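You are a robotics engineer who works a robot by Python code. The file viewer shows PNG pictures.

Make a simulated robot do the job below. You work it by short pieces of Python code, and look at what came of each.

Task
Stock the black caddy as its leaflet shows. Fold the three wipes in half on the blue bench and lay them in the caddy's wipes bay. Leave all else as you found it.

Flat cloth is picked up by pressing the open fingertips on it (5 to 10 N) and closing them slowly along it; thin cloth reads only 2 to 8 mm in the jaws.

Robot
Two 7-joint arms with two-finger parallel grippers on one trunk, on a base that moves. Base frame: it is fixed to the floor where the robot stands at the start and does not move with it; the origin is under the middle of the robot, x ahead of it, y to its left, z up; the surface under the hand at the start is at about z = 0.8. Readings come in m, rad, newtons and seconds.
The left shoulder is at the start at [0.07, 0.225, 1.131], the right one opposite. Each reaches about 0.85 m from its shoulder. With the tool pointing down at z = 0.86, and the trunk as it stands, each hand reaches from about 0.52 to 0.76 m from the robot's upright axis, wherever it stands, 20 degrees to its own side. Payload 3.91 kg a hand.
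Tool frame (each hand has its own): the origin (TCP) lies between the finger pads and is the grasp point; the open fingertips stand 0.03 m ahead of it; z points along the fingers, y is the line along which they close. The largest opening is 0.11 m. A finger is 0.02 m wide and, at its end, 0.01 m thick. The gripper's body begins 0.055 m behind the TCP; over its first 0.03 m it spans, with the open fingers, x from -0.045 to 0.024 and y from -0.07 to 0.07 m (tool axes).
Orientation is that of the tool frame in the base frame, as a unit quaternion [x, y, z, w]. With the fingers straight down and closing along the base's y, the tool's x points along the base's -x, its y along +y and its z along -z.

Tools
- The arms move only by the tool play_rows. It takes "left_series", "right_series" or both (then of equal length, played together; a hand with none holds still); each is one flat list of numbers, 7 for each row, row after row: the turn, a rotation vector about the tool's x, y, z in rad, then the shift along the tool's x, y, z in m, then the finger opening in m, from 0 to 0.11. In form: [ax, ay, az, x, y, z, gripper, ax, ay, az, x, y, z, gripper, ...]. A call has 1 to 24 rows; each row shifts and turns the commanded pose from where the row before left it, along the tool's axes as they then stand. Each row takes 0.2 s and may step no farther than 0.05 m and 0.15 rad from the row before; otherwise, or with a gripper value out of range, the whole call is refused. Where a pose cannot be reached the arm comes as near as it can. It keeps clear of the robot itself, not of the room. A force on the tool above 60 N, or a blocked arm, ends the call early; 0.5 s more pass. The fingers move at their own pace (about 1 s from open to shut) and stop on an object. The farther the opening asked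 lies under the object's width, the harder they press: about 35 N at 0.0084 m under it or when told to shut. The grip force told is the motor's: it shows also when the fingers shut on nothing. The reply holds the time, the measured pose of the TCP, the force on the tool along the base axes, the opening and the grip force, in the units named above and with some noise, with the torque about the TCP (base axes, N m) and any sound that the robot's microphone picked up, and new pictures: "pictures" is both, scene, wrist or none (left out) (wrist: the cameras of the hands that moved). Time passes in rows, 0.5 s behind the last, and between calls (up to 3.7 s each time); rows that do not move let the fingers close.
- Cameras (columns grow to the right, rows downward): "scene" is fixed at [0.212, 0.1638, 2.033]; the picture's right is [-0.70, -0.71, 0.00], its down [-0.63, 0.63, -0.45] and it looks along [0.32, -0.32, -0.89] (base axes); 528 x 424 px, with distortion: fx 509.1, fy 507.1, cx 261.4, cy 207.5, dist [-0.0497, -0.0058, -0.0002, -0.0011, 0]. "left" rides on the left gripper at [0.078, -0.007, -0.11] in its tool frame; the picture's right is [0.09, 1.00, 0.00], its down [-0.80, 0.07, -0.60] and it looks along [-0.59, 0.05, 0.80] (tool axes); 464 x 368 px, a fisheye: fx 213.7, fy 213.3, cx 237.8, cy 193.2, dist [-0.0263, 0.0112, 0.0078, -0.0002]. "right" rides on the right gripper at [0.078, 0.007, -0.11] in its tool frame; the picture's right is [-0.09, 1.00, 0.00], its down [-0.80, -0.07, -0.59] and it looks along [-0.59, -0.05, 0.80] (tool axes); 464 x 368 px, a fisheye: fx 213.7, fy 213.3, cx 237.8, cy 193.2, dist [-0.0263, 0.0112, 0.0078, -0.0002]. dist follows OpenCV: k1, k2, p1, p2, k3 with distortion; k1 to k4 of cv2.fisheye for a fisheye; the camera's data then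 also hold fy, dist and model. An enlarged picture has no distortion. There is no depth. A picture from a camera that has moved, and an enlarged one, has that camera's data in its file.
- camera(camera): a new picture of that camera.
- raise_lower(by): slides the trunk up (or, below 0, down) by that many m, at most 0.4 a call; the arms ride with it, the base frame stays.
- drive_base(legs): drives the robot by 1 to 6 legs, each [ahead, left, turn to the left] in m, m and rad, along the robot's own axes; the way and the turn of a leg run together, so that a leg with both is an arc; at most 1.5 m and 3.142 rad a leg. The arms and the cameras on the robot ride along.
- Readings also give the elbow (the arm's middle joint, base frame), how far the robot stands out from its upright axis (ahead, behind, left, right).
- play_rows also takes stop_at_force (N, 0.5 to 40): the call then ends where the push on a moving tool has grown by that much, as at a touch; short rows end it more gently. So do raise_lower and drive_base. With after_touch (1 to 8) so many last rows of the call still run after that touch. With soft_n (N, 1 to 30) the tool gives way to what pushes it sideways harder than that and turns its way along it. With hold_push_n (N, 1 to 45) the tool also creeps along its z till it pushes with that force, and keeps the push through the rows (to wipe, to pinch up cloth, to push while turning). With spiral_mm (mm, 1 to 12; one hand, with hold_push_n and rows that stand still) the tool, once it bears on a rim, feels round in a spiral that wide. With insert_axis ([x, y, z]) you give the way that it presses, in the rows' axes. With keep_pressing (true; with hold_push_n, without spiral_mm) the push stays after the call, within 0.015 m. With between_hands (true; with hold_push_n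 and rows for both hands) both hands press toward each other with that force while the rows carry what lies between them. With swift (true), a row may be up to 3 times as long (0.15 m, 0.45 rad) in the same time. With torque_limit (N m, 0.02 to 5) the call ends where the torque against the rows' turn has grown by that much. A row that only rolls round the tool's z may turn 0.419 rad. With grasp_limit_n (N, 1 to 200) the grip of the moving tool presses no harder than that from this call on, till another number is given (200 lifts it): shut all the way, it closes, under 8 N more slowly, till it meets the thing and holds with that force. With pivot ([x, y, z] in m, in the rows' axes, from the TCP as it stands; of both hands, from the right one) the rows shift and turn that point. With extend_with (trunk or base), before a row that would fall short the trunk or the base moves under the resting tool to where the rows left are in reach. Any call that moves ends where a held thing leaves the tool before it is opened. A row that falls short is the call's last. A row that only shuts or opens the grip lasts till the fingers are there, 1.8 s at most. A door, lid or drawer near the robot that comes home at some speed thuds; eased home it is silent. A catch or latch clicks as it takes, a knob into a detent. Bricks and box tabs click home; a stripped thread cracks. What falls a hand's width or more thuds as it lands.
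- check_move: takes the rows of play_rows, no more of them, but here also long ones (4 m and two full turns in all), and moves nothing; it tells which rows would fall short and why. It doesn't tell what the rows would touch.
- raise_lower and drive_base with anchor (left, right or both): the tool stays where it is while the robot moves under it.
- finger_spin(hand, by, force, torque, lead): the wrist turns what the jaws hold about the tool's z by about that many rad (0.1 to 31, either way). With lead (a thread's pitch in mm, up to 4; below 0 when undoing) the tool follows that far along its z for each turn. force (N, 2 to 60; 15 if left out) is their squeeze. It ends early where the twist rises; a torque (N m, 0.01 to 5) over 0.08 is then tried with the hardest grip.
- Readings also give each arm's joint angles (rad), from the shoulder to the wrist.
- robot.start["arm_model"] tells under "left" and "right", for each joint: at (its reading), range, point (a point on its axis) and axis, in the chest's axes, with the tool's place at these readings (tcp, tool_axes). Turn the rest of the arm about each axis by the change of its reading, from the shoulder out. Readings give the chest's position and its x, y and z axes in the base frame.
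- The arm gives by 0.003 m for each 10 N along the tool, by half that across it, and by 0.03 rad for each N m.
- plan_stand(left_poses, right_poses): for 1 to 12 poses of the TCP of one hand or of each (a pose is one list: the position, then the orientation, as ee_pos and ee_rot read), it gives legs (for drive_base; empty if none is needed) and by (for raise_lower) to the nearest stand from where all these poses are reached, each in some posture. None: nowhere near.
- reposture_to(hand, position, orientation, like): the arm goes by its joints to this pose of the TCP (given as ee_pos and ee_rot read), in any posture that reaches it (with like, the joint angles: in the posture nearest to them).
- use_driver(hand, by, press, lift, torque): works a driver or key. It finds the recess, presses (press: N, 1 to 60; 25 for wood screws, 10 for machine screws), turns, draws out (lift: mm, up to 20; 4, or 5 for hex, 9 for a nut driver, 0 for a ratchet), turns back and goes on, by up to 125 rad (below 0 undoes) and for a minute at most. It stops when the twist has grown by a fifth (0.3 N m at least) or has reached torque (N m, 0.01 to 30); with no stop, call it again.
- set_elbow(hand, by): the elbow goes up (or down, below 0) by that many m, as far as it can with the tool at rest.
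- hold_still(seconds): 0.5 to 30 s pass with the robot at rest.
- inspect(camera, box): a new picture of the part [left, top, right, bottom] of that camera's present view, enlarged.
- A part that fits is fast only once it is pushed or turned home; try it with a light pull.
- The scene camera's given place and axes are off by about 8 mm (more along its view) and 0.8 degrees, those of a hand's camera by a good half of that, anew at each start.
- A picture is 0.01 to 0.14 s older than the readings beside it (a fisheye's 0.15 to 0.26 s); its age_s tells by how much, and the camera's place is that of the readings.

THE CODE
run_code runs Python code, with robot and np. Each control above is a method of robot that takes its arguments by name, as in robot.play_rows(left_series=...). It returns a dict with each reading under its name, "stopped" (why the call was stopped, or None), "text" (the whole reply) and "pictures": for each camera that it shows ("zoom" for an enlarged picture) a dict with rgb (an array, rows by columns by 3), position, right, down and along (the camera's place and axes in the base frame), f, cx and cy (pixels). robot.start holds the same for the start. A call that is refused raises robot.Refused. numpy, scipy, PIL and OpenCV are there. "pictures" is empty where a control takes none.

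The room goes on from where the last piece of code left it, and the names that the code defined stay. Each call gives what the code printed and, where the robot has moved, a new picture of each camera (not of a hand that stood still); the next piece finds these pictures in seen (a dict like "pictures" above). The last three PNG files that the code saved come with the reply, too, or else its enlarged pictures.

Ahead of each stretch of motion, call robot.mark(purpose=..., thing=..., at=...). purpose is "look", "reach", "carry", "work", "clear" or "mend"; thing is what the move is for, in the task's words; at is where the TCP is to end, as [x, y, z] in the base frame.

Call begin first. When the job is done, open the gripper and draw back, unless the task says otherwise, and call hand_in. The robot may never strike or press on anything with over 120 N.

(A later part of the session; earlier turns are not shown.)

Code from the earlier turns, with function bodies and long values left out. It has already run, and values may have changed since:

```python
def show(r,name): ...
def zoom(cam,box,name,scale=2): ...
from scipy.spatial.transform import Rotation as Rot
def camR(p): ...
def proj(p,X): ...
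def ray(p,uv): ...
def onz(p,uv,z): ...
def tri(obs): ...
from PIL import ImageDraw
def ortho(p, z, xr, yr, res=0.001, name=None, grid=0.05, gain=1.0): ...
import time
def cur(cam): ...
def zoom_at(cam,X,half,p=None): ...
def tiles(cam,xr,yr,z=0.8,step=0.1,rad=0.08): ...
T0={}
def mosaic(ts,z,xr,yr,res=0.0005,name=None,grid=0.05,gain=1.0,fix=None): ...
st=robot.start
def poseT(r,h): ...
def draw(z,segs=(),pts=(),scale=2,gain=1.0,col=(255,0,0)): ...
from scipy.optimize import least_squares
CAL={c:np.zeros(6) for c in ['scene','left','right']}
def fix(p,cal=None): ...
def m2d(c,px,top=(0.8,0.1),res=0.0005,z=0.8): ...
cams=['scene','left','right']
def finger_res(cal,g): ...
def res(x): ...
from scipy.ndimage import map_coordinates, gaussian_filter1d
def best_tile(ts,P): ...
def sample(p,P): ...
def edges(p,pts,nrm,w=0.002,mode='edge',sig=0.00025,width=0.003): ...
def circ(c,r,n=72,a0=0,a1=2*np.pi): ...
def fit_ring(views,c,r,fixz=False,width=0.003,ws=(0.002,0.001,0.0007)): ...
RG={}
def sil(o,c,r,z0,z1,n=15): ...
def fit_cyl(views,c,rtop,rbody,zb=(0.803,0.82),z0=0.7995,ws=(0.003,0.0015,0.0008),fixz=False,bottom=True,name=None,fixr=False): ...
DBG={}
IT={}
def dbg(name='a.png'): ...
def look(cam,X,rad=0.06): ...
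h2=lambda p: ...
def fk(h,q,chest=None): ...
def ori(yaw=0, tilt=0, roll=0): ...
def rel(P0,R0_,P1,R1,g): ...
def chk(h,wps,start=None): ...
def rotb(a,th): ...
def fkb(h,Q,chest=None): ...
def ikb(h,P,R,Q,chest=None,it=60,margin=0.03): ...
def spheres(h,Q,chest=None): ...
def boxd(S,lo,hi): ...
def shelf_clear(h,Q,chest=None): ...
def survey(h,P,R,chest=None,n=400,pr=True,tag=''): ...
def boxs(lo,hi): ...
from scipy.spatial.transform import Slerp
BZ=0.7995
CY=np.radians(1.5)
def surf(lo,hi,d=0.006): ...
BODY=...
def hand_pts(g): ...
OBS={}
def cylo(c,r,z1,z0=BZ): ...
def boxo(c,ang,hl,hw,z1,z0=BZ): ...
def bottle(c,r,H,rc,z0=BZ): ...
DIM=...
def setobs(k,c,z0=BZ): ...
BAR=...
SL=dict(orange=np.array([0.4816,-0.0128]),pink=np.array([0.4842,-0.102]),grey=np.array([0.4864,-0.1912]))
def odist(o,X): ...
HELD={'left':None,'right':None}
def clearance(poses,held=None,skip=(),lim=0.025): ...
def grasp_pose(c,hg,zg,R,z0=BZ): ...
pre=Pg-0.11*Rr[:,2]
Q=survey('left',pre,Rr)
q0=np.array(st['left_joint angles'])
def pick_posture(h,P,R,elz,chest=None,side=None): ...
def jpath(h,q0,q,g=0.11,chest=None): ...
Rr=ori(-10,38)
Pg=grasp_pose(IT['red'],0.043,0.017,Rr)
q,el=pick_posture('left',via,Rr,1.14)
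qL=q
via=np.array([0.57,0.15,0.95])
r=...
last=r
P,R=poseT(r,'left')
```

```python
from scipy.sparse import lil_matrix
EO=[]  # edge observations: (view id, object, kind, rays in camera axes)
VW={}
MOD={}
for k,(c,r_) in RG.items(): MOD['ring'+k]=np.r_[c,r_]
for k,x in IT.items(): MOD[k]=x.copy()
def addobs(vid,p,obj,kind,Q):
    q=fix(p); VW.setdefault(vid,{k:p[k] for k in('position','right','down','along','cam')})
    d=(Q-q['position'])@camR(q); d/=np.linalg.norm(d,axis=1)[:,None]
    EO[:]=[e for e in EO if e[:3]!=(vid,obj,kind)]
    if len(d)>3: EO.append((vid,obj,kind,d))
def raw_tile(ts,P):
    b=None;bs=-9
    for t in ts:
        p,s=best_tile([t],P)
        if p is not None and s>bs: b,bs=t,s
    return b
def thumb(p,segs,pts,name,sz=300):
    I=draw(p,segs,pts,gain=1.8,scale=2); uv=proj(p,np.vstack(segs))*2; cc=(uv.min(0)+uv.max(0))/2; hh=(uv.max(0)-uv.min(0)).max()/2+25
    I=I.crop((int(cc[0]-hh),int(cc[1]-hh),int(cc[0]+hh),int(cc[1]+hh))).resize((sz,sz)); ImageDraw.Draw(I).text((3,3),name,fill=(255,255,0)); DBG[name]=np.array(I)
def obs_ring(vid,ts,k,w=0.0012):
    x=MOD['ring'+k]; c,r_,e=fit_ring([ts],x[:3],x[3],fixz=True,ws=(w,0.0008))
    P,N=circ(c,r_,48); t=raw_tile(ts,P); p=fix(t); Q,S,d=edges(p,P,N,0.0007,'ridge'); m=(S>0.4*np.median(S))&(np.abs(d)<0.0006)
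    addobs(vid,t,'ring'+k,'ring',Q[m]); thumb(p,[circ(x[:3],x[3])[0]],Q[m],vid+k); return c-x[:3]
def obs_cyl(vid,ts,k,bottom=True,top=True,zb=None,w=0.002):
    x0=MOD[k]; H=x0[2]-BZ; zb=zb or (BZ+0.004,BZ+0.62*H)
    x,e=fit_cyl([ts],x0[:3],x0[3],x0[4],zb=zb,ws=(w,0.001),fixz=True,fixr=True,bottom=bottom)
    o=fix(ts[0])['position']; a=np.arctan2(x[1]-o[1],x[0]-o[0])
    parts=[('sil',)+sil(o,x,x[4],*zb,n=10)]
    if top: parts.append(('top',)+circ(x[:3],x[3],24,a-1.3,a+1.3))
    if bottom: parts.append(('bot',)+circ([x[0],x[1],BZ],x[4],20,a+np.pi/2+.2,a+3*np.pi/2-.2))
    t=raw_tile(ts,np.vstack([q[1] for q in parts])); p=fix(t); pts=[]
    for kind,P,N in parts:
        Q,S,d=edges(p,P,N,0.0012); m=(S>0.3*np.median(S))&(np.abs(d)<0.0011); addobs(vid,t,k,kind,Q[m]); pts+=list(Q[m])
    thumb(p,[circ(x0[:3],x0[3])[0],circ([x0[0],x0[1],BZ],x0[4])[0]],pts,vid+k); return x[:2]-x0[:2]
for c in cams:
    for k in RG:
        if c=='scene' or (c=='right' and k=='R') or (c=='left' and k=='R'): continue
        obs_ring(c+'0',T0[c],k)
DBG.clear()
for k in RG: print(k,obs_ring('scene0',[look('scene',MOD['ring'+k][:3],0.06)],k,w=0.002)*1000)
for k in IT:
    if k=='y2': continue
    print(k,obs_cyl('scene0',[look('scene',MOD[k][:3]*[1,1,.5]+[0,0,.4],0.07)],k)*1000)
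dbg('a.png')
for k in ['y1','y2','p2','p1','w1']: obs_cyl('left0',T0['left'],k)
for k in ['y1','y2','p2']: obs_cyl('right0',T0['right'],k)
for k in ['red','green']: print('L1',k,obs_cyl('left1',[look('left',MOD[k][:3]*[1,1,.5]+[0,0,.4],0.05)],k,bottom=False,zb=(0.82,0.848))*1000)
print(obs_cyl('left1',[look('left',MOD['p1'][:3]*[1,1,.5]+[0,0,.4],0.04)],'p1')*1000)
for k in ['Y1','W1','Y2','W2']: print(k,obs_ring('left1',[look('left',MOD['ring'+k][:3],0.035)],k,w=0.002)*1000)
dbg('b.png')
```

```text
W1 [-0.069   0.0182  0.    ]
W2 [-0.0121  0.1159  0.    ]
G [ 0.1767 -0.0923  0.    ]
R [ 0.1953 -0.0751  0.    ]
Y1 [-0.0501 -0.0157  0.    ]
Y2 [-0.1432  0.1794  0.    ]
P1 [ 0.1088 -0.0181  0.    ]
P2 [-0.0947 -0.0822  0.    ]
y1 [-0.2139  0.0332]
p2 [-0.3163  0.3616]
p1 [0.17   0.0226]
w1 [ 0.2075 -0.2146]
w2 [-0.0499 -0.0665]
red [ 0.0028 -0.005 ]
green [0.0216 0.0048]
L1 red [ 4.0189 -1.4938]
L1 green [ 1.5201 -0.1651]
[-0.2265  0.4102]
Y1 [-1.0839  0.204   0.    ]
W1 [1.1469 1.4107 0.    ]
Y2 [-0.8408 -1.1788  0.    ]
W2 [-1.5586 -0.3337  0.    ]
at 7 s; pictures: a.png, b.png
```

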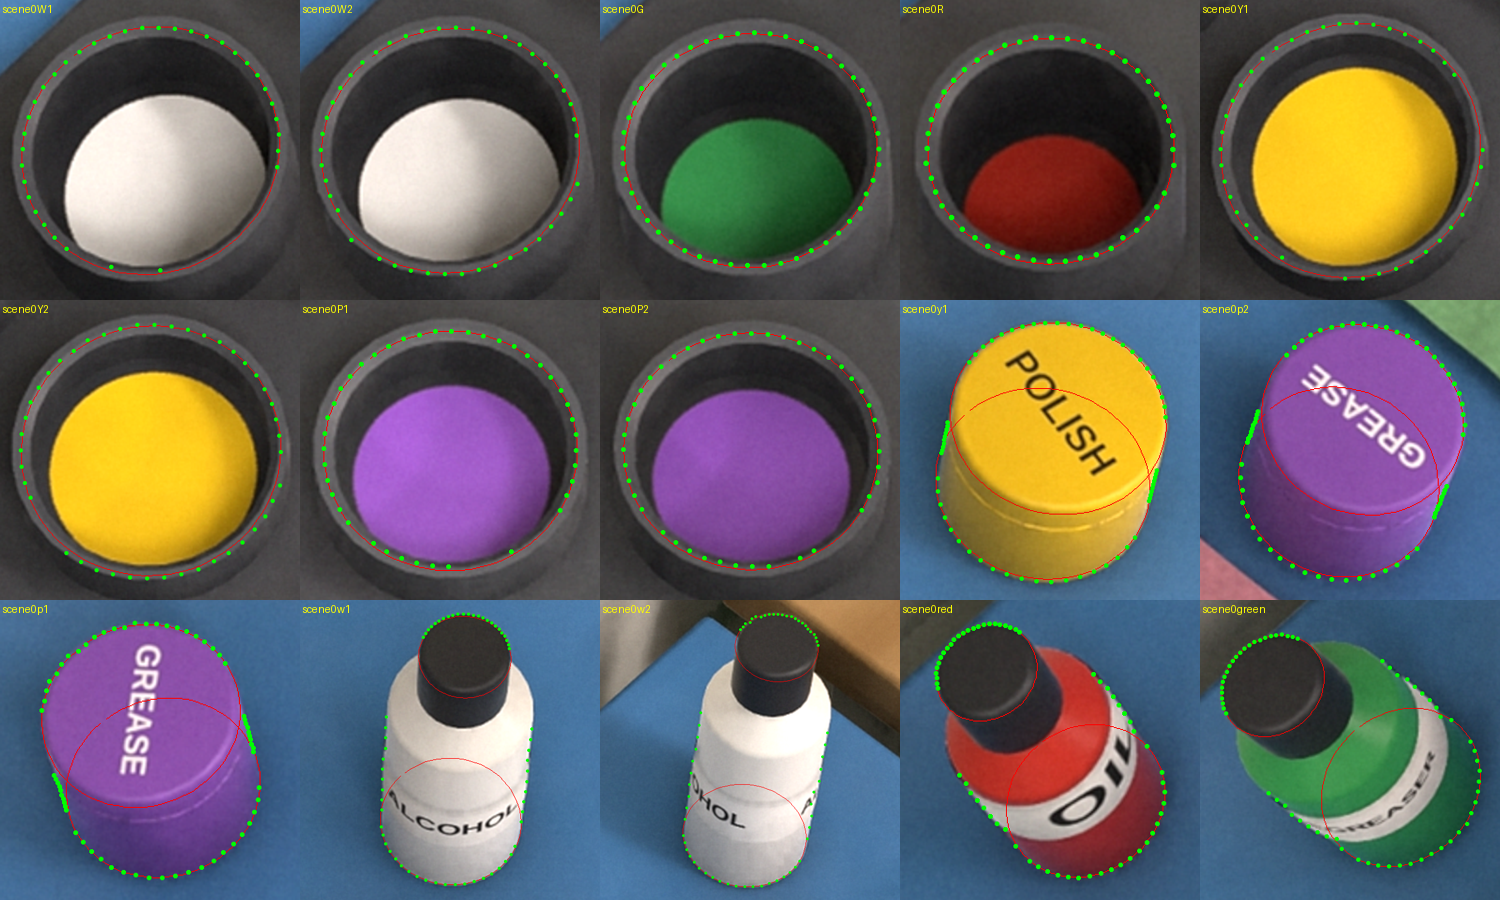

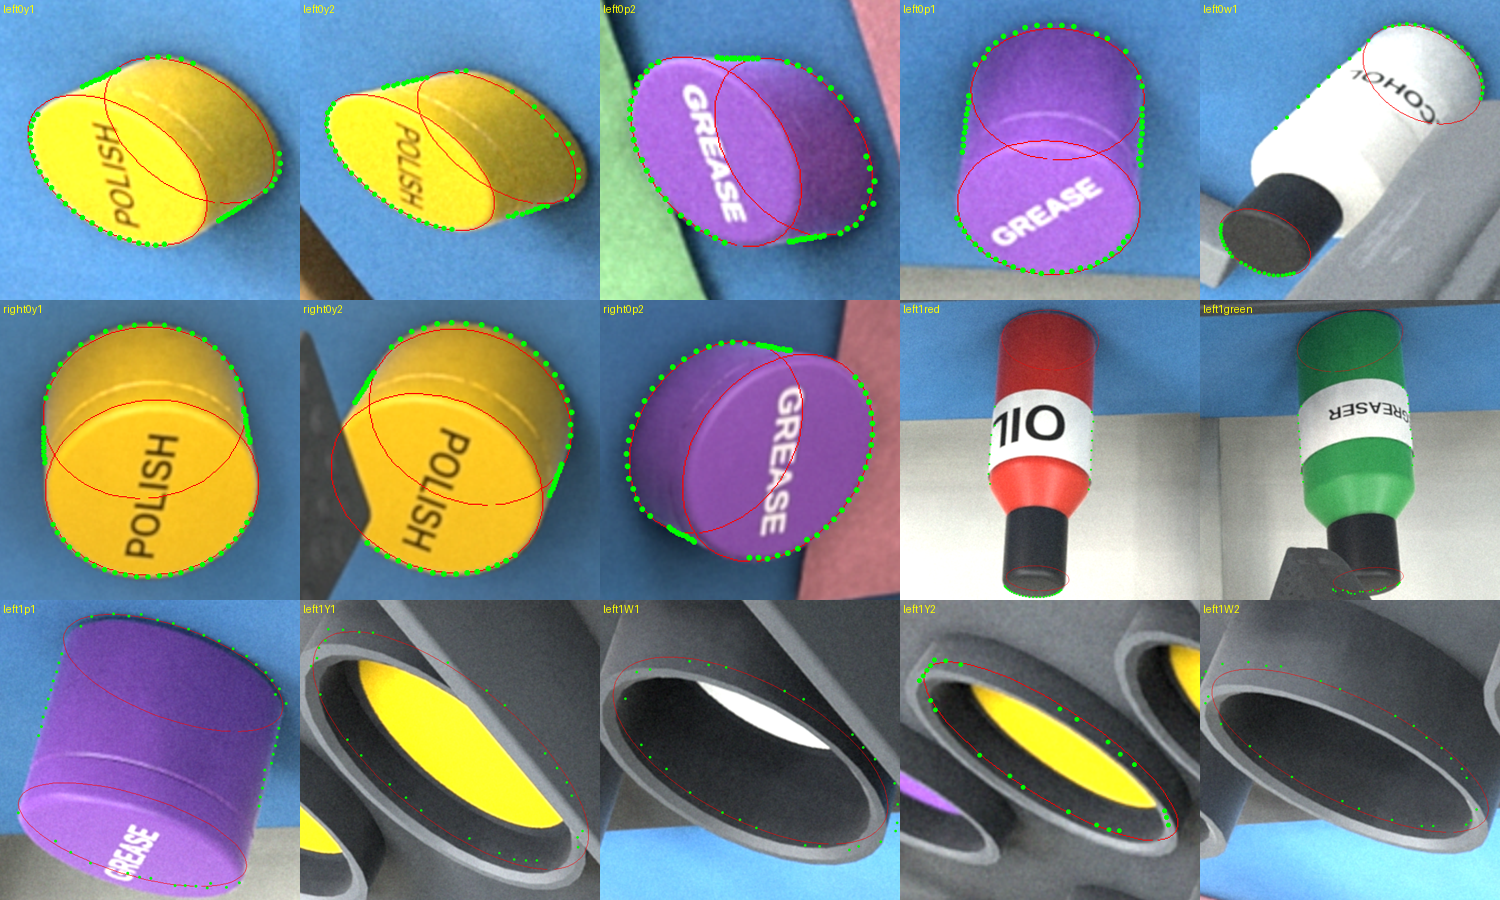

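```python
from scipy.ndimage import gaussian_filter
def ring_search(ts,x,rng_=0.008):
    P,N=circ(x[:3],x[3],48); p,s=best_tile(ts,P); g=gaussian_filter(p['rgb'].astype(np.float32).mean(2),1.0)
    D=np.array([[a,b,0] for a in np.arange(-rng_,rng_,0.0004) for b in np.arange(-rng_,rng_,0.0004)])
    def val(off):
        uv=proj(p,((P+N*off)[None]+D[:,None]).reshape(-1,3)); return np.log(5+map_coordinates(g,[uv[:,1],uv[:,0]],order=1,mode='nearest')).reshape(len(D),-1)
    c=val(0); sc=(np.clip(c-val(0.0026),-.3,.3)+np.clip(c-val(-0.0026),-.3,.3)).mean(1)
    return x[:3]+D[sc.argmax()]
def obs_ring(vid,ts,k,w=0.001,search=0.007):
    x=MOD['ring'+k]; c=ring_search(ts,x,search); c,r_,e=fit_ring([ts],c,x[3],fixz=True,ws=(w,0.0008))
    P,N=circ(c,r_,48); t=raw_tile(ts,P); p=fix(t); Q,S,d=edges(p,P,N,0.0007,'ridge'); m=(S>0.3*np.median(S))&(np.abs(d)<0.0006)
    addobs(vid,t,'ring'+k,'ring',Q[m]); thumb(p,[circ(x[:3],x[3])[0]],Q[m],vid+k); return np.r_[(c-x[:3])[:2],r_-x[3]]
EO[:]=[e for e in EO if e[0]!='left1']
L1={k:look('left',MOD['ring'+k][:3],0.04) for k in ['Y1','W1','Y2','W2','G','P1']}
for k in L1: print(k,obs_ring('left1',[L1[k]],k,search=0.011)*1000)
for k in ['red','green','p1']: L1[k]=look('left',MOD[k][:3]*[1,1,.5]+[0,0,.4],0.05)
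for k in ['red','green','p1']: print(k,obs_cyl('left1',[L1[k]],k,top=False,w=0.004)*1000)
dbg('a.png')
VP={}
def bundle(pr=True):
    global BZ
    ks=list(MOD); vs=list(VW); off={}; x0=list(np.concatenate([CAL[c] for c in cams]))+[0.0097,0.055,0.03,BZ]
    for k in ks: off[k]=len(x0); x0+=list(MOD[k])
    for v in vs: off[v]=len(x0); x0+=list(VP.get(v,np.zeros(6)))
    x0=np.array(x0); n0=len(x0)
    def f(x,parts=False):
        cal={c:x[6*i:6*i+6] for i,c in enumerate(cams)}; out=[np.array(finger_res(cal,x[18:21]))]; bz=x[21]; F={}; pp=[]
        for v in vs:
            c=VW[v]['cam']; d=x[off[v]:off[v]+6]; q=fix(VW[v],{c:cal[c]+d}); F[v]=(q['position'],camR(q))
            out.append(d/(np.r_[[.0015]*3,[.0005]*3] if c!='scene' else 1e-5))
        for c in cams: out.append(cal[c]/(np.r_[[.012]*3,[.01]*3] if c=='scene' else np.r_[[.007]*3,[.004]*3]))
        for v,k,kind,d in EO:
            o,R=F[v]; w=d@R.T; m=x[off[k]:off[k]+5]
            if kind=='sil':
                u=w[:,:2]/np.linalg.norm(w[:,:2],axis=1)[:,None]; e=m[:2]-o[:2]; r_=np.abs(u[:,0]*e[1]-u[:,1]*e[0])-m[4]
            else:
                z,rr=(bz,m[4]) if kind=='bot' else (m[2],m[3])
                Z=o+w*((z-o[2])/w[:,2])[:,None]; e=Z[:,:2]-m[:2]; L=np.linalg.norm(e,axis=1); e=e/L[:,None]
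                r_=(L-rr)/np.sqrt(1+((w[:,:2]*e).sum(1)/w[:,2])**2)
            r_=r_/0.0003; pp.append((v,k,kind,np.median(np.abs(r_))*.3)); out.append(np.sign(r_)*np.sqrt(np.log1p(r_**2))*np.sqrt(5/len(r_)))
        for grp in (['W1','W2','G','R'],['Y1','Y2','P1','P2']):
            z=np.array([x[off['ring'+k]+2] for k in grp]); out.append((z-z.mean())/0.0001)
        for a,b in (('w1','w2'),('y1','y2'),('p1','p2')): out.append((x[off[a]+2:off[a]+5]-x[off[b]+2:off[b]+5])/0.0001)
        out.append((x-x0)[21:]/0.02)
        return pp if parts else np.concatenate(out)
    s=least_squares(f,x0,x_scale=0.001,max_nfev=25); x=s.x
    for i,c in enumerate(cams): CAL[c]=x[6*i:6*i+6].copy()
    BZ=x[21]
    for k in ks: MOD[k]=x[off[k]:off[k]+len(MOD[k])].copy()
    for v in vs: VP[v]=x[off[v]:off[v]+6].copy()
    if pr:
        print('cost',s.cost,'BZ',BZ,'pad',x[18:21]); 
        for c in cams: print(c,CAL[c]*1000)
        for v in vs: print(v,(VP[v]*1000).round(1))
        for k in ks: print(k,MOD[k])
        print([(a,b,c,round(d,2)) for a,b,c,d in f(x,True) if d>0.3])
t=time.time(); bundle(); print(time.time()-t)
```

```text
Y1 [ 2.9427 -6.2327  0.2074]
W1 [ 2.2691 -3.7894  0.064 ]
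Y2 [ 1.7427 -7.9276 -0.0478]
W2 [ 3.6385 -5.6325 -0.235 ]
G [ 3.0026 -6.902   0.1519]
P1 [ 2.6608 -8.2785  0.5682]
red [ 1.1106 -1.0693]
green [-0.6769 -0.996 ]
p1 [-0.6437  0.6224]
cost 87.20887085064604 BZ 0.8003893715643318 pad [0.0096 0.0554 0.0298]
scene [ 4.323  -1.738  -0.2698  1.7563  5.5231  5.6456]
left [ 2.4887 -3.3982  1.5839  0.116  -3.0531  2.1312]
right [ 0.3699 -3.1853 -5.954   2.7627  3.8869  5.0011]
left0 [ 0.5  0.5 -0.1  0.2  0.3 -0.2]
right0 [-0.1  0.2 -0.2  0.   0.1 -0.1]
scene0 [ 0. -0. -0.  0.  0.  0.]
left1 [-0.3 -0.8  0.8 -0.2 -0.5  0. ]
ringW1 [ 0.5947 -0.0019  0.8277  0.0212]
ringW2 [ 0.5961 -0.067   0.8277  0.0213]
ringG [ 0.5979 -0.1322  0.8277  0.0181]
ringR [ 0.5999 -0.1951  0.8277  0.0161]
ringY1 [ 0.5345 -0.0037  0.818   0.0224]
ringY2 [ 0.536  -0.0688  0.8179  0.0224]
ringP1 [ 0.5379 -0.1338  0.8179  0.0192]
ringP2 [ 0.5399 -0.1968  0.8179  0.019 ]
y1 [ 0.5404 -0.3863  0.8299  0.0198  0.0201]
y2 [ 0.5077 -0.5123  0.8299  0.0198  0.0201]
p2 [ 0.3916 -0.2736  0.8339  0.0168  0.0171]
p1 [ 0.6967 -0.0669  0.8339  0.0168  0.0171]
w1 [ 0.5999 -0.2972  0.8978  0.0114  0.0191]
w2 [ 0.6959 -0.5369  0.8977  0.0114  0.0191]
red [0.7016 0.1326 0.8741 0.0086 0.0141]
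green [0.6944 0.2506 0.8847 0.0098 0.016 ]
[('right0', 'ringW1', 'ring', np.float64(0.63)), ('right0', 'ringP2', 'ring', np.float64(0.31)), ('scene0', 'ringY2', 'ring', np.float64(0.35)), ('left0', 'y2', 'bot', np.float64(1.39)), ('left1', 'ringY1', 'ring', np.float64(0.4)), ('left1', 'ringY2', 'ring', np.float64(0.53)), ('left1', 'p1', 'bot', np.float64(1.16))]
9.827022552490234
at 7 s; pictures: a.png
```

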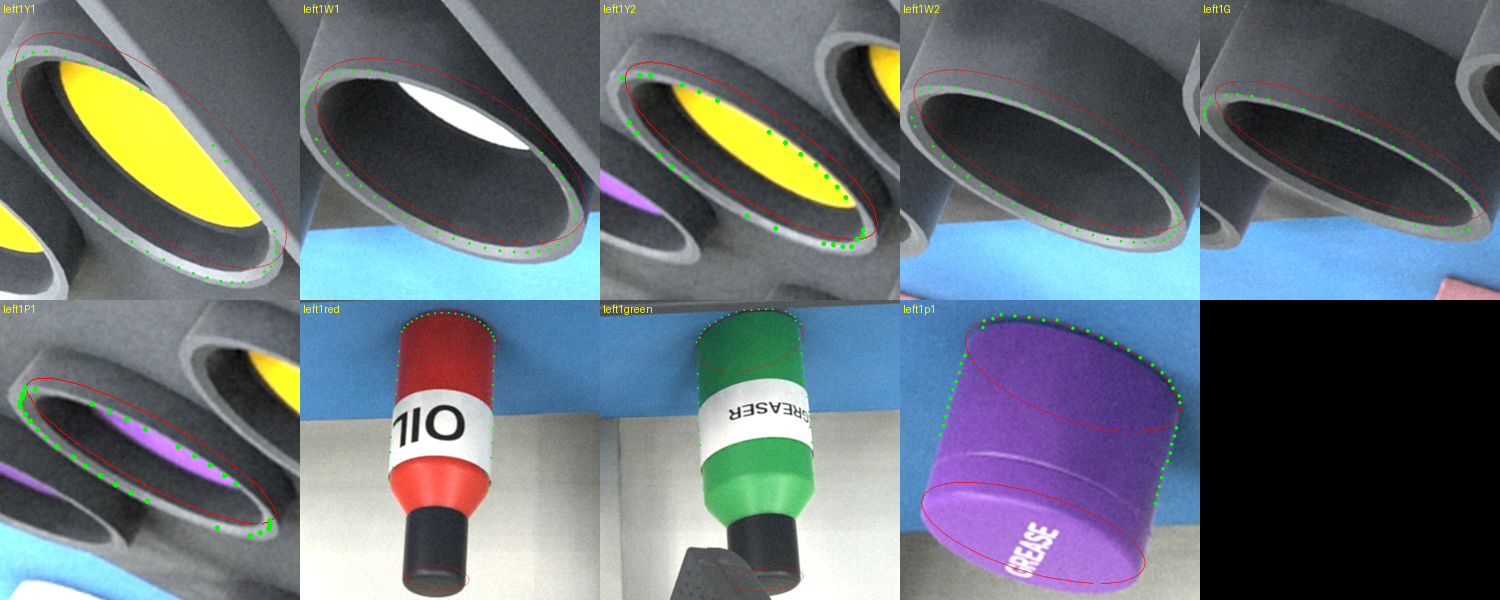

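```python
_edges=edges
def edges(p,pts,nrm,w=0.002,mode='edge',sig=0.00025,width=0.003):
    if mode!='chroma': return _edges(p,pts,nrm,w,mode,sig,width)
    st_=0.0001; d=np.arange(-w-0.001,w+0.001+1e-9,st_); I=sample(p,pts[:,None]+nrm[:,None]*d[None,:,None])
    I=gaussian_filter1d(I,1.5,axis=1); I=I/(I.sum(2,keepdims=True)+20)
    s=np.nan_to_num(np.linalg.norm(gaussian_filter1d(I,sig/st_,axis=1,order=1),axis=2)); s[:,np.abs(d)>w]=-1
    i=s.argmax(1); return pts+nrm*d[i][:,None], s.max(1), d[i]
def obs_cyl(vid,ts,k,bottom=True,top=True,zb=None,w=0.0015):
    x=MOD[k]; H=x[2]-BZ; zb=zb or (BZ+0.004,BZ+0.62*H)
    o=fix(ts[0])['position']; a=np.arctan2(x[1]-o[1],x[0]-o[0])
    parts=[('sil',)+sil(o,x,x[4],*zb,n=10)]
    if top: parts.append(('top',)+circ(x[:3],x[3],24,a-1.3,a+1.3))
    if bottom: parts.append(('bot',)+circ([x[0],x[1],BZ],x[4],20,a+np.pi/2+.2,a+3*np.pi/2-.2))
    t=raw_tile(ts,np.vstack([q[1] for q in parts])); p=fix(t); pts=[]
    for kind,P,N in parts:
        v=P-o; v/=np.linalg.norm(v,axis=1)[:,None]
        if kind!='sil':
            T=np.cross([0,0,1],N); N=np.cross(T,v); N/=np.linalg.norm(N,axis=1)[:,None]
        Q,S,d=edges(p,P,N,w,'edge' if (kind=='top' and H>0.05) else 'chroma'); m=(S>0.3*np.median(S))&(np.abs(d)<w-0.0001); addobs(vid,t,k,kind,Q[m]); pts+=list(Q[m])
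    thumb(p,[circ(x[:3],x[3])[0],circ([x[0],x[1],BZ],x[4])[0]],pts,vid+k)
def obs_ring2(vid,ts,k,w=0.0012):
    x=MOD['ring'+k]; P,N=circ(x[:3],x[3],48); t=raw_tile(ts,P); p=fix(t); Q,S,d=edges(p,P,N,w,'ridge'); m=(S>0.3*np.median(S))&(np.abs(d)<w-0.0001)
    addobs(vid,t,'ring'+k,'ring',Q[m]); thumb(p,[circ(x[:3],x[3])[0]],Q[m],vid+k)
SC0={k:look('scene',MOD[k][:3]*[1,1,.5]+[0,0,.4],0.07) for k in IT if k!='y2'}
for rep in range(2):
    for k in SC0: obs_cyl('scene0',[SC0[k]],k)
    for k in ['y1','y2','p2','p1']: obs_cyl('left0',T0['left'],k)
    for k in ['y1','y2','p2']: obs_cyl('right0',T0['right'],k)
    for k in ['red','green','p1']: obs_cyl('left1',[L1[k]],k,top=k!='green',w=0.002)
    for k in ['Y1','W1','Y2','W2','G','P1']: obs_ring2('left1',[L1[k]],k)
    for k in ['Y1','W1','Y2','W2','P1']: obs_ring2('right0',T0['right'],k)
    bundle(pr=rep==1)
dbg('a.png')
```

```text
cost 75.73169652871417 BZ 0.8003828269255879 pad [0.0096 0.0553 0.0298]
scene [ 4.3155 -1.8044 -1.1833  1.7622  5.595   5.9779]
left [ 4.5086 -2.5438  0.0126 -0.0342 -2.758   2.1412]
right [-1.0195 -2.8807 -6.4843  2.7144  3.6165  5.2122]
left0 [-0.4  0.2  0.4  0.2  0.3 -0.3]
right0 [-0.1  0.3 -0.5  0.1  0.   0. ]
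scene0 [ 0. -0. -0.  0.  0.  0.]
left1 [ 0.8 -0.6 -0.5 -0.3 -0.4  0.1]
ringW1 [ 0.5944 -0.002   0.8277  0.0212]
ringW2 [ 0.5957 -0.067   0.8277  0.0215]
ringG [ 0.5979 -0.1321  0.8277  0.0181]
ringR [ 0.5998 -0.195   0.8277  0.0161]
ringY1 [ 0.5339 -0.0038  0.8177  0.0226]
ringY2 [ 0.5357 -0.0686  0.8177  0.0226]
ringP1 [ 0.5379 -0.1338  0.8177  0.0192]
ringP2 [ 0.5399 -0.1969  0.8177  0.0191]
y1 [ 0.5405 -0.3862  0.8304  0.0198  0.0202]
y2 [ 0.5078 -0.512   0.8304  0.0198  0.0202]
p2 [ 0.3917 -0.2739  0.8343  0.0167  0.0171]
p1 [ 0.6964 -0.0668  0.8343  0.0167  0.0171]
w1 [ 0.6001 -0.2971  0.898   0.0112  0.0192]
w2 [ 0.6961 -0.5368  0.898   0.0112  0.0192]
red [0.7011 0.1326 0.8737 0.0088 0.014 ]
green [0.694  0.2507 0.8846 0.0098 0.0159]
[('scene0', 'green', 'sil', np.float64(0.4)), ('left1', 'red', 'top', np.float64(1.1)), ('right0', 'ringY2', 'ring', np.float64(0.36))]
at 7 s; pictures: a.png
```

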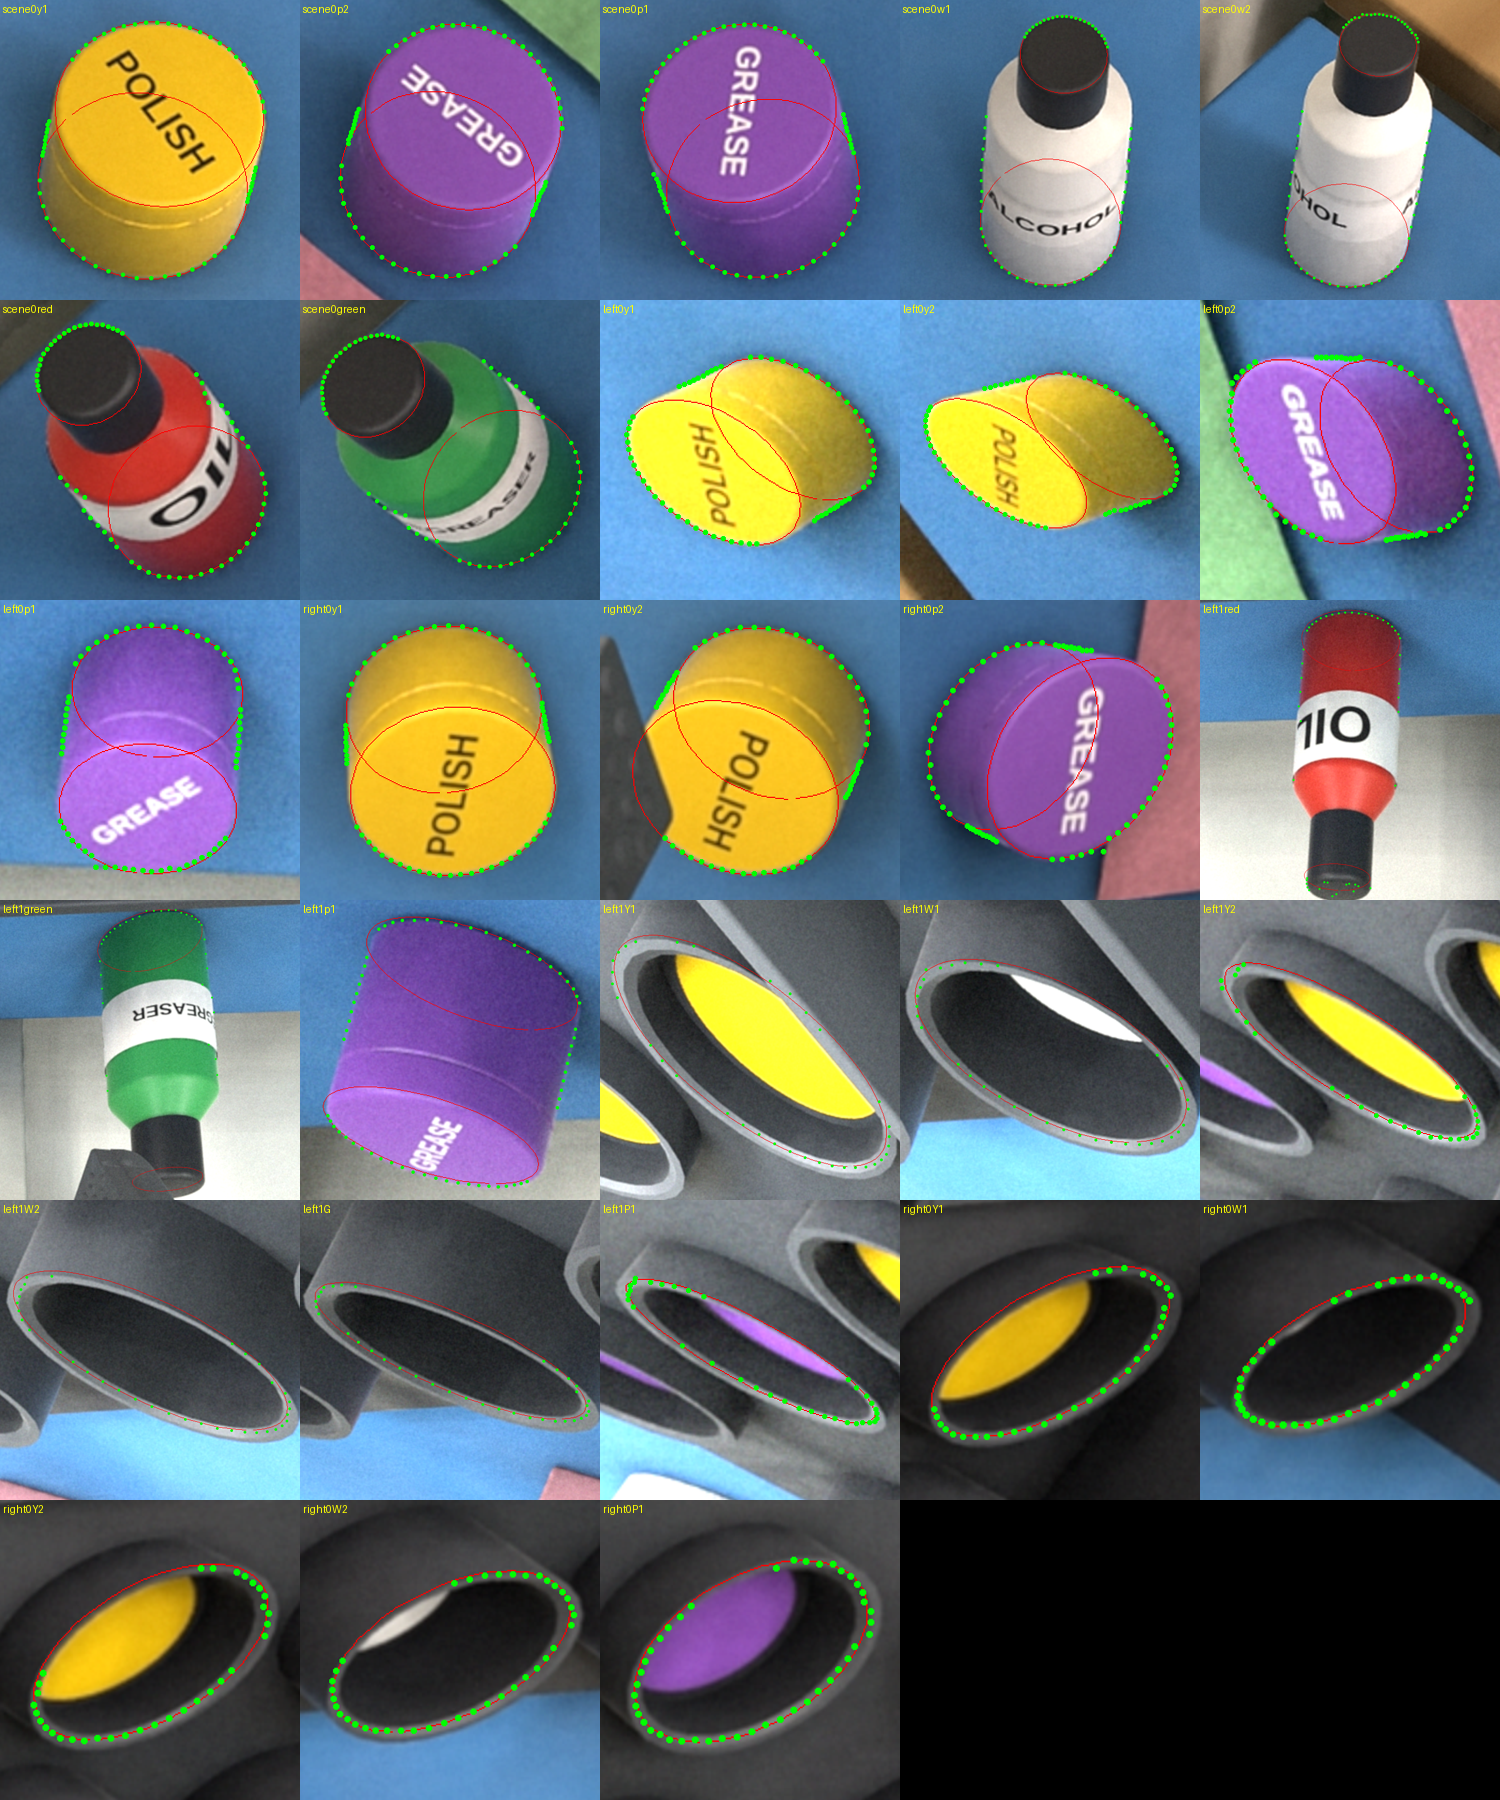

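```python
EO[:]=[e for e in EO if e[:3]!=('left1','red','top')]
def refresh():
    for k in DIM:
        if k in OBS and k not in DONE: setobs(k,MOD[k],BZ)
    for k in RG: x=MOD['ring'+k]; OBS['ring'+k]=[cylo(x,x[3]+0.0015,x[2])]
DONE=set()
DIM.update(red=(0.014,0.076,0.0088),green=(0.016,0.086,0.01),w1=(0.019,0.098,0.012),w2=(0.019,0.098,0.012),y1=(0.0202,0.030),y2=(0.0202,0.030),p1=(0.017,0.034),p2=(0.017,0.034))
refresh()
OBS['bay']=[boxo((0.543,0.0375),CY,0.085,0.004,0.844),boxo((0.535,0.338),CY,0.085,0.004,0.844),boxo((0.6215,0.19),CY,0.004,0.153,0.844),boxo((0.456,0.186),CY,0.004,0.153,0.844)]
CMD={'left':[via.copy(),Rr.copy(),0.11],'right':[*poseT(last,'right'),0.11]}
def dense(start,wps,blend=0.03):
    W=[tuple(start)]+[tuple(w) for w in wps]; P=np.array([w[0] for w in W],float); n=len(W)
    seg=np.maximum(np.linalg.norm(np.diff(P,axis=0),axis=1),1e-6)
    U=np.linspace(0,n-1,(n-1)*120+1); X=np.stack([np.interp(U,np.arange(n),P[:,k]) for k in range(3)],1)
    for i in range(1,n-1):
        b=W[i][3] if len(W[i])>3 else blend
        a=min(b/seg[i-1],0.5); c=min(b/seg[i],0.5)
        if b<=0: continue
        m=(U>=i-a)&(U<=i+c); t=np.where(U[m]<i,0.5*(U[m]-(i-a))/a,0.5+0.5*(U[m]-i)/c)[:,None]
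        A=P[i]+a*(P[i-1]-P[i]); B=P[i]+c*(P[i+1]-P[i]); X[m]=(1-t)**2*A+2*t*(1-t)*P[i]+t**2*B
    Rs=Slerp(np.arange(n),Rot.from_matrix(np.array([w[1] for w in W])))(U); G=np.interp(U,np.arange(n),[w[2] for w in W])
    return X,Rs,G
def plan(start,wps,v=0.04,w=0.13,blend=0.03,v0=0.012,v1=0.008,acc=0.012,n=None):
    X,Rs,G=dense(start,wps,blend)
    ds=np.maximum(np.maximum(np.linalg.norm(np.diff(X,axis=0),axis=1),(Rs[1:]*Rs[:-1].inv()).magnitude()*v/w),np.abs(np.diff(G))*v/0.03)+1e-9
    s=np.r_[0,np.cumsum(ds)]; sm=(s[1:]+s[:-1])/2
    vel=np.minimum(v,np.minimum(np.sqrt(v0**2+2*acc*sm),np.sqrt((v1/2)**2+2*acc*0.6*(s[-1]-sm))))
    T=np.r_[0,np.cumsum(ds/vel)]; N=n or max(1,int(np.ceil(T[-1]))); idx=np.interp(np.linspace(0,T[-1],N+1)[1:],T,np.arange(len(T)))
    ar=np.arange(len(T)); Rn=Slerp(ar,Rs)(np.minimum(idx,len(T)-1)).as_matrix()
    return [(np.array([np.interp(i,ar,X[:,k]) for k in range(3)]),Rn[j],float(np.interp(i,ar,G))) for j,i in enumerate(idx)]
def torows(start,poses):
    P,R=start[:2]; rows=[]
    for p,r_,g in poses: rows+=rel(P,R,p,r_,g); P,R=p,r_
    return [float(v) for v in rows]
def reach_ok(h,poses):
    ps=poses if len(poses)<=24 else [poses[int(round(i))] for i in np.linspace(0,len(poses)-1,24)]
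    return robot.check_move(**{h+'_series':torows(CMD[h],ps)})['text']
def status(r,hs=('left','right')):
    ch=(np.array(r['chest position']),np.array(r['chest axes']).T)
    for h in hs:
        P,R=poseT(r,h); q=np.array(r[h+'_joint angles'])
        print(h,'t',r['time'],'P',P,'err mm',((P-CMD[h][0])*1000).round(1),'mrad',(Rot.from_matrix(R@CMD[h][1].T).as_rotvec()*1000).round(0),'F',r[h+'_wrist_force'],'w',r[h+'_gripper_width'],'grip',r[h+'_finger_force'])
        print('   q',q.round(2),'elbow',r[h+'_elbow'],'shelf %.3f'%shelf_clear(h,q[None],ch)[0],'stopped:',r['stopped'])
    known=('time','left_','right_','trunk travel','robot x','stands out','chest')
    ex=[l for l in r['text'].split('\n') if not l.startswith(known)]
    if ex: print('   ',ex)
def play(pl,quiet=False,**kw):
    global last
    n=len(next(iter(pl.values()))); k=int(np.ceil(n/24)); cuts=np.linspace(0,n,k+1).round().astype(int)
    for a,b in zip(cuts[:-1],cuts[1:]):
        r=robot.play_rows(**{h+'_series':torows(CMD[h],ps[a:b]) for h,ps in pl.items()},**kw); last=r
        for h,ps in pl.items():
            CMD[h]=list(ps[b-1])
            if r['stopped'] or 'hold_push_n' in kw:
                P,R=poseT(r,h); CMD[h][0]=P
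        if r['stopped']: break
    if not quiet: status(r,list(pl))
    return r
def go(h,wps,dry=False,skip=(),kw={},extra=0,**pk):
    ps=plan(CMD[h],wps,**pk); ps+= [ps[-1]]*extra
    if dry:
        fine=plan(CMD[h],wps,**{**pk,'n':60})
        print(h,len(ps),'rows;',reach_ok(h,ps),clearance(fine,HELD[h],skip,lim=0.02)); return ps
    return play({h:ps},**kw)
def grip(h,g,n=1,**kw):
    P,R,_=CMD[h]; return play({h:[(P,R,g)]*n},**kw)
def mark(p,t,at): robot.mark(purpose=p,thing=t,at=[float(v) for v in at])
c=MOD['red'][:2]+[-0.0004,0]
Pg=grasp_pose(c,0.046,0.016,Rr,BZ)
wp=[(Pg-0.05*Rr[:,2],Rr,0.05),(Pg,Rr,0.046)]
go('left',wp,dry=True)
```

```text
left 7 rows; every row is in reach {('hand', 'red'): (0.0089, 59)}
at 7 s; pictures: scene
```

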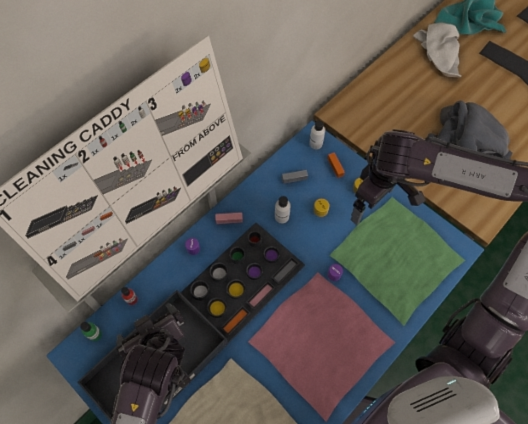

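```python
mark('reach','red bottle',Pg)
r=go('left',wp)
z=look('left',[c[0],c[1],0.835],0.055); x=MOD['red']
draw(fix(z),[circ([x[0],x[1],BZ],x[4])[0],circ([x[0],x[1],0.8764],x[3])[0]],gain=1.5).save('a.png')
```

```text
left t 8.9 P [0.6911 0.1343 0.8589] err mm [ 0.1 -0.  -0.1] mrad [ 3.  0. -0.] F [-0.8, -2.1, 0.0] w 0.0448 grip 0.2
   q [ 1.43  0.58 -1.54  1.36 -0.9  -0.44  1.99] elbow [0.329, 0.374, 1.095] shelf 0.042 stopped: None
    ["left joints allow a turn about the tool's z of: [5.585, -3.491]"]
at 9 s; pictures: scene, left, a.png
```

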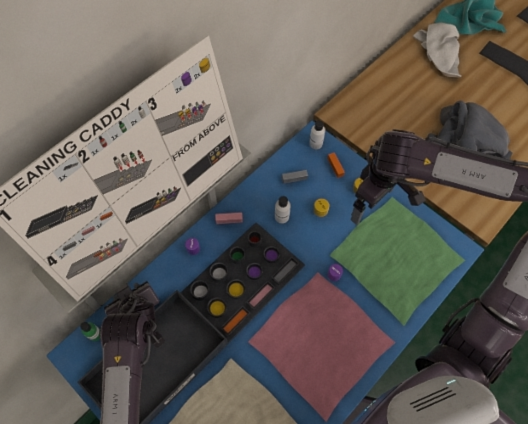

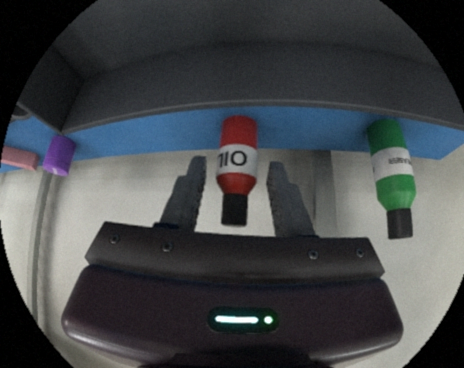

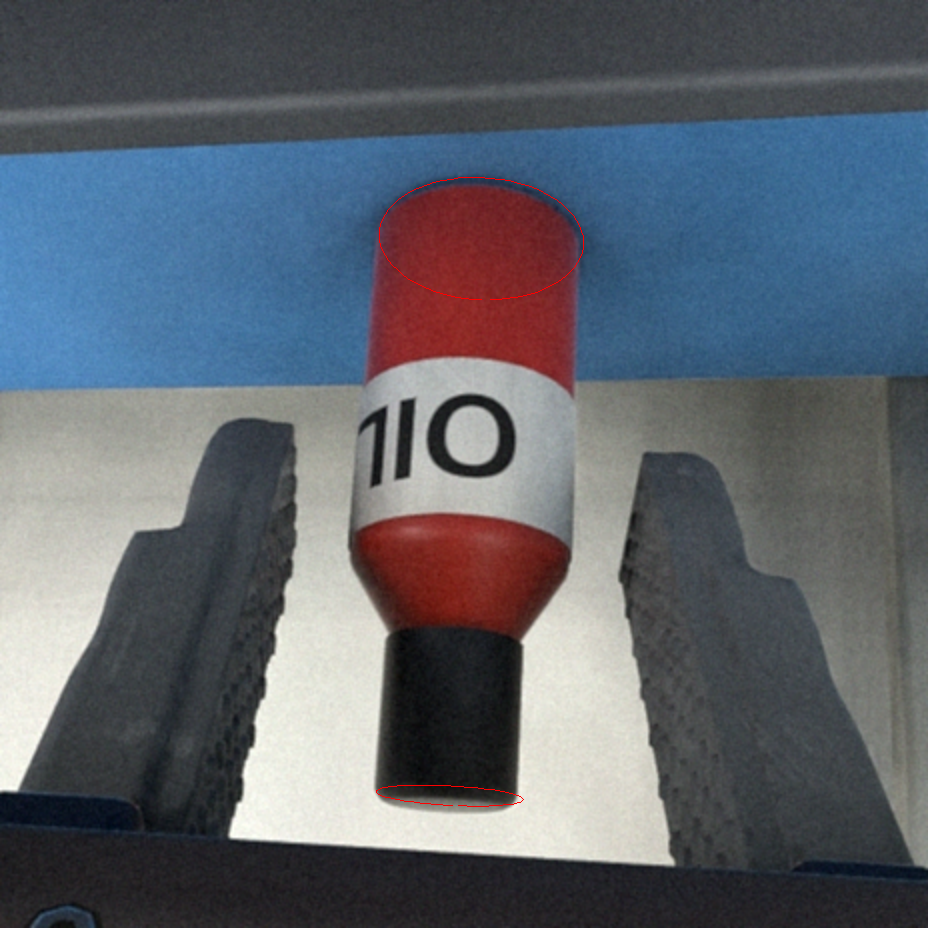

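```python
MOD['red'][2]=0.8768
obs_cyl('left2',[z],'red',zb=(0.804,0.822),w=0.0015)
obs_cyl('left1',[L1['red']],'red',w=0.002,zb=(0.804,0.822))
zg=look('left',[*MOD['green'][:2],0.84],0.06); MOD['green'][2]=0.8865
obs_cyl('left2',[zg],'green',zb=(0.804,0.822),w=0.002)
obs_cyl('left2',[look('left',[*MOD['p1'][:2],0.82],0.04)],'p1',w=0.002)
bundle(); dbg('b.png')
r=grip('left',0.0,grasp_limit_n=15)
def inhand(h,k,r):
    P,R=poseT(r,h); b=R.T@(np.array([MOD[k][0],MOD[k][1],BZ])-P); up=R.T@np.array([0,0,1.]); print('off-centre before grip',round(b[1]*1000,2)); b[1]=0
    return b,up
GR={}; GR['left']=inhand('left','red',r); print(GR)
def axis_pts(b,up,r_,hs,n=48):
    e1=np.cross([0,1,0],up); e1/=np.linalg.norm(e1); e2=np.cross(up,e1); a=np.linspace(0,2*np.pi,n+1)
    return [b+hh*up+r_*(np.cos(a)[:,None]*e1+np.sin(a)[:,None]*e2) for hh in hs]
def held_pts(k,b,up):
    d=DIM[k]; return np.vstack(axis_pts(b,up,d[0],np.linspace(0,d[1]*(0.72 if len(d)==3 else 1),5),20)+(axis_pts(b,up,d[2],[d[1]],12) if len(d)==3 else []))
HELD['left']=held_pts('red',*GR['left']); del OBS['red']; DONE.add('red')
def place_pose(h,c,zb,R): return np.array([c[0],c[1],zb])-R@GR[h][0]
z=look('left',[c[0],c[1],0.835],0.055); P,R=poseT(r,'left')
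draw(fix(z),[P+s@R.T for s in axis_pts(*GR['left'],0.014,[0,0.05])],gain=1.5).save('a.png')
Rp=ori(-35,38); P0=CMD['left'][0]
Pp=place_pose('left',MOD['ringR'],0.8277+0.008,Rp)
wp=[(P0+[0,0,0.035],Rr,0,0.02),(P0+[-0.035,-0.07,0.06],ori(-15,38),0,0.05),(Pp+[0.005,0.04,0.025],Rp,0,0.03),(Pp,Rp,0)]
go('left',wp,dry=True)
```

```text
cost 77.7065773423665 BZ 0.8007623002460281 pad [0.0096 0.0554 0.0297]
scene [ 3.8808 -1.1186 -0.5789  1.0101  4.7357  5.8731]
left [ 3.8199 -3.2081  0.1128  0.0735 -2.8044  1.8835]
right [-1.0745 -3.3189 -6.133   2.7854  3.6851  4.9302]
left0 [-0.4  0.3  0.7  0.1  0.4 -0.3]
right0 [-0.2  0.2 -0.3  0.   0.1 -0. ]
scene0 [ 0. -0. -0.  0.  0.  0.]
left1 [ 0.2 -0.7 -0.8 -0.4 -0.3  0.4]
left2 [ 0.5 -0.  -0.   0.2 -0.2 -0.4]
ringW1 [ 0.5946 -0.0022  0.8281  0.0212]
ringW2 [ 0.5958 -0.0672  0.8281  0.0215]
ringG [ 0.598  -0.1323  0.8281  0.0181]
ringR [ 0.5998 -0.1952  0.8281  0.0161]
ringY1 [ 0.5341 -0.004   0.818   0.0226]
ringY2 [ 0.5358 -0.0688  0.818   0.0226]
ringP1 [ 0.538  -0.1339  0.818   0.0192]
ringP2 [ 0.5399 -0.197   0.818   0.0191]
y1 [ 0.5404 -0.3863  0.8308  0.0197  0.0202]
y2 [ 0.5077 -0.5121  0.8309  0.0197  0.0202]
p2 [ 0.3917 -0.2739  0.8349  0.0166  0.0171]
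p1 [ 0.6966 -0.0671  0.835   0.0166  0.0171]
w1 [ 0.6    -0.2973  0.8984  0.0112  0.0192]
w2 [ 0.6958 -0.5369  0.8984  0.0112  0.0192]
red [0.7012 0.1323 0.8771 0.008  0.0139]
green [0.6942 0.2503 0.8869 0.0093 0.0158]
[('scene0', 'red', 'sil', np.float64(0.35)), ('scene0', 'green', 'sil', np.float64(0.42)), ('right0', 'ringY2', 'ring', np.float64(0.36))]
left t 10.5 P [0.6915 0.1344 0.859 ] err mm [0.5 0.1 0. ] mrad [ 3.  0. -0.] F [-0.5, -1.6, -0.8] w 0.0268 grip 12.6
   q [ 1.43  0.58 -1.54  1.35 -0.9  -0.44  1.99] elbow [0.329, 0.374, 1.095] shelf 0.042 stopped: None
    ["left joints allow a turn about the tool's z of: [5.585, -3.491]"]
off-centre before grip -0.51
{'left': (array([0.028, 0.   , 0.052]), array([-0.6149,  0.0029, -0.7886]))}
left 13 rows; every row is in reach {('load', 'bench'): (0.004, 0), ('load', 'ringR'): (0.008, 59)}
at 11 s; pictures: scene, left, b.png, a.png
```

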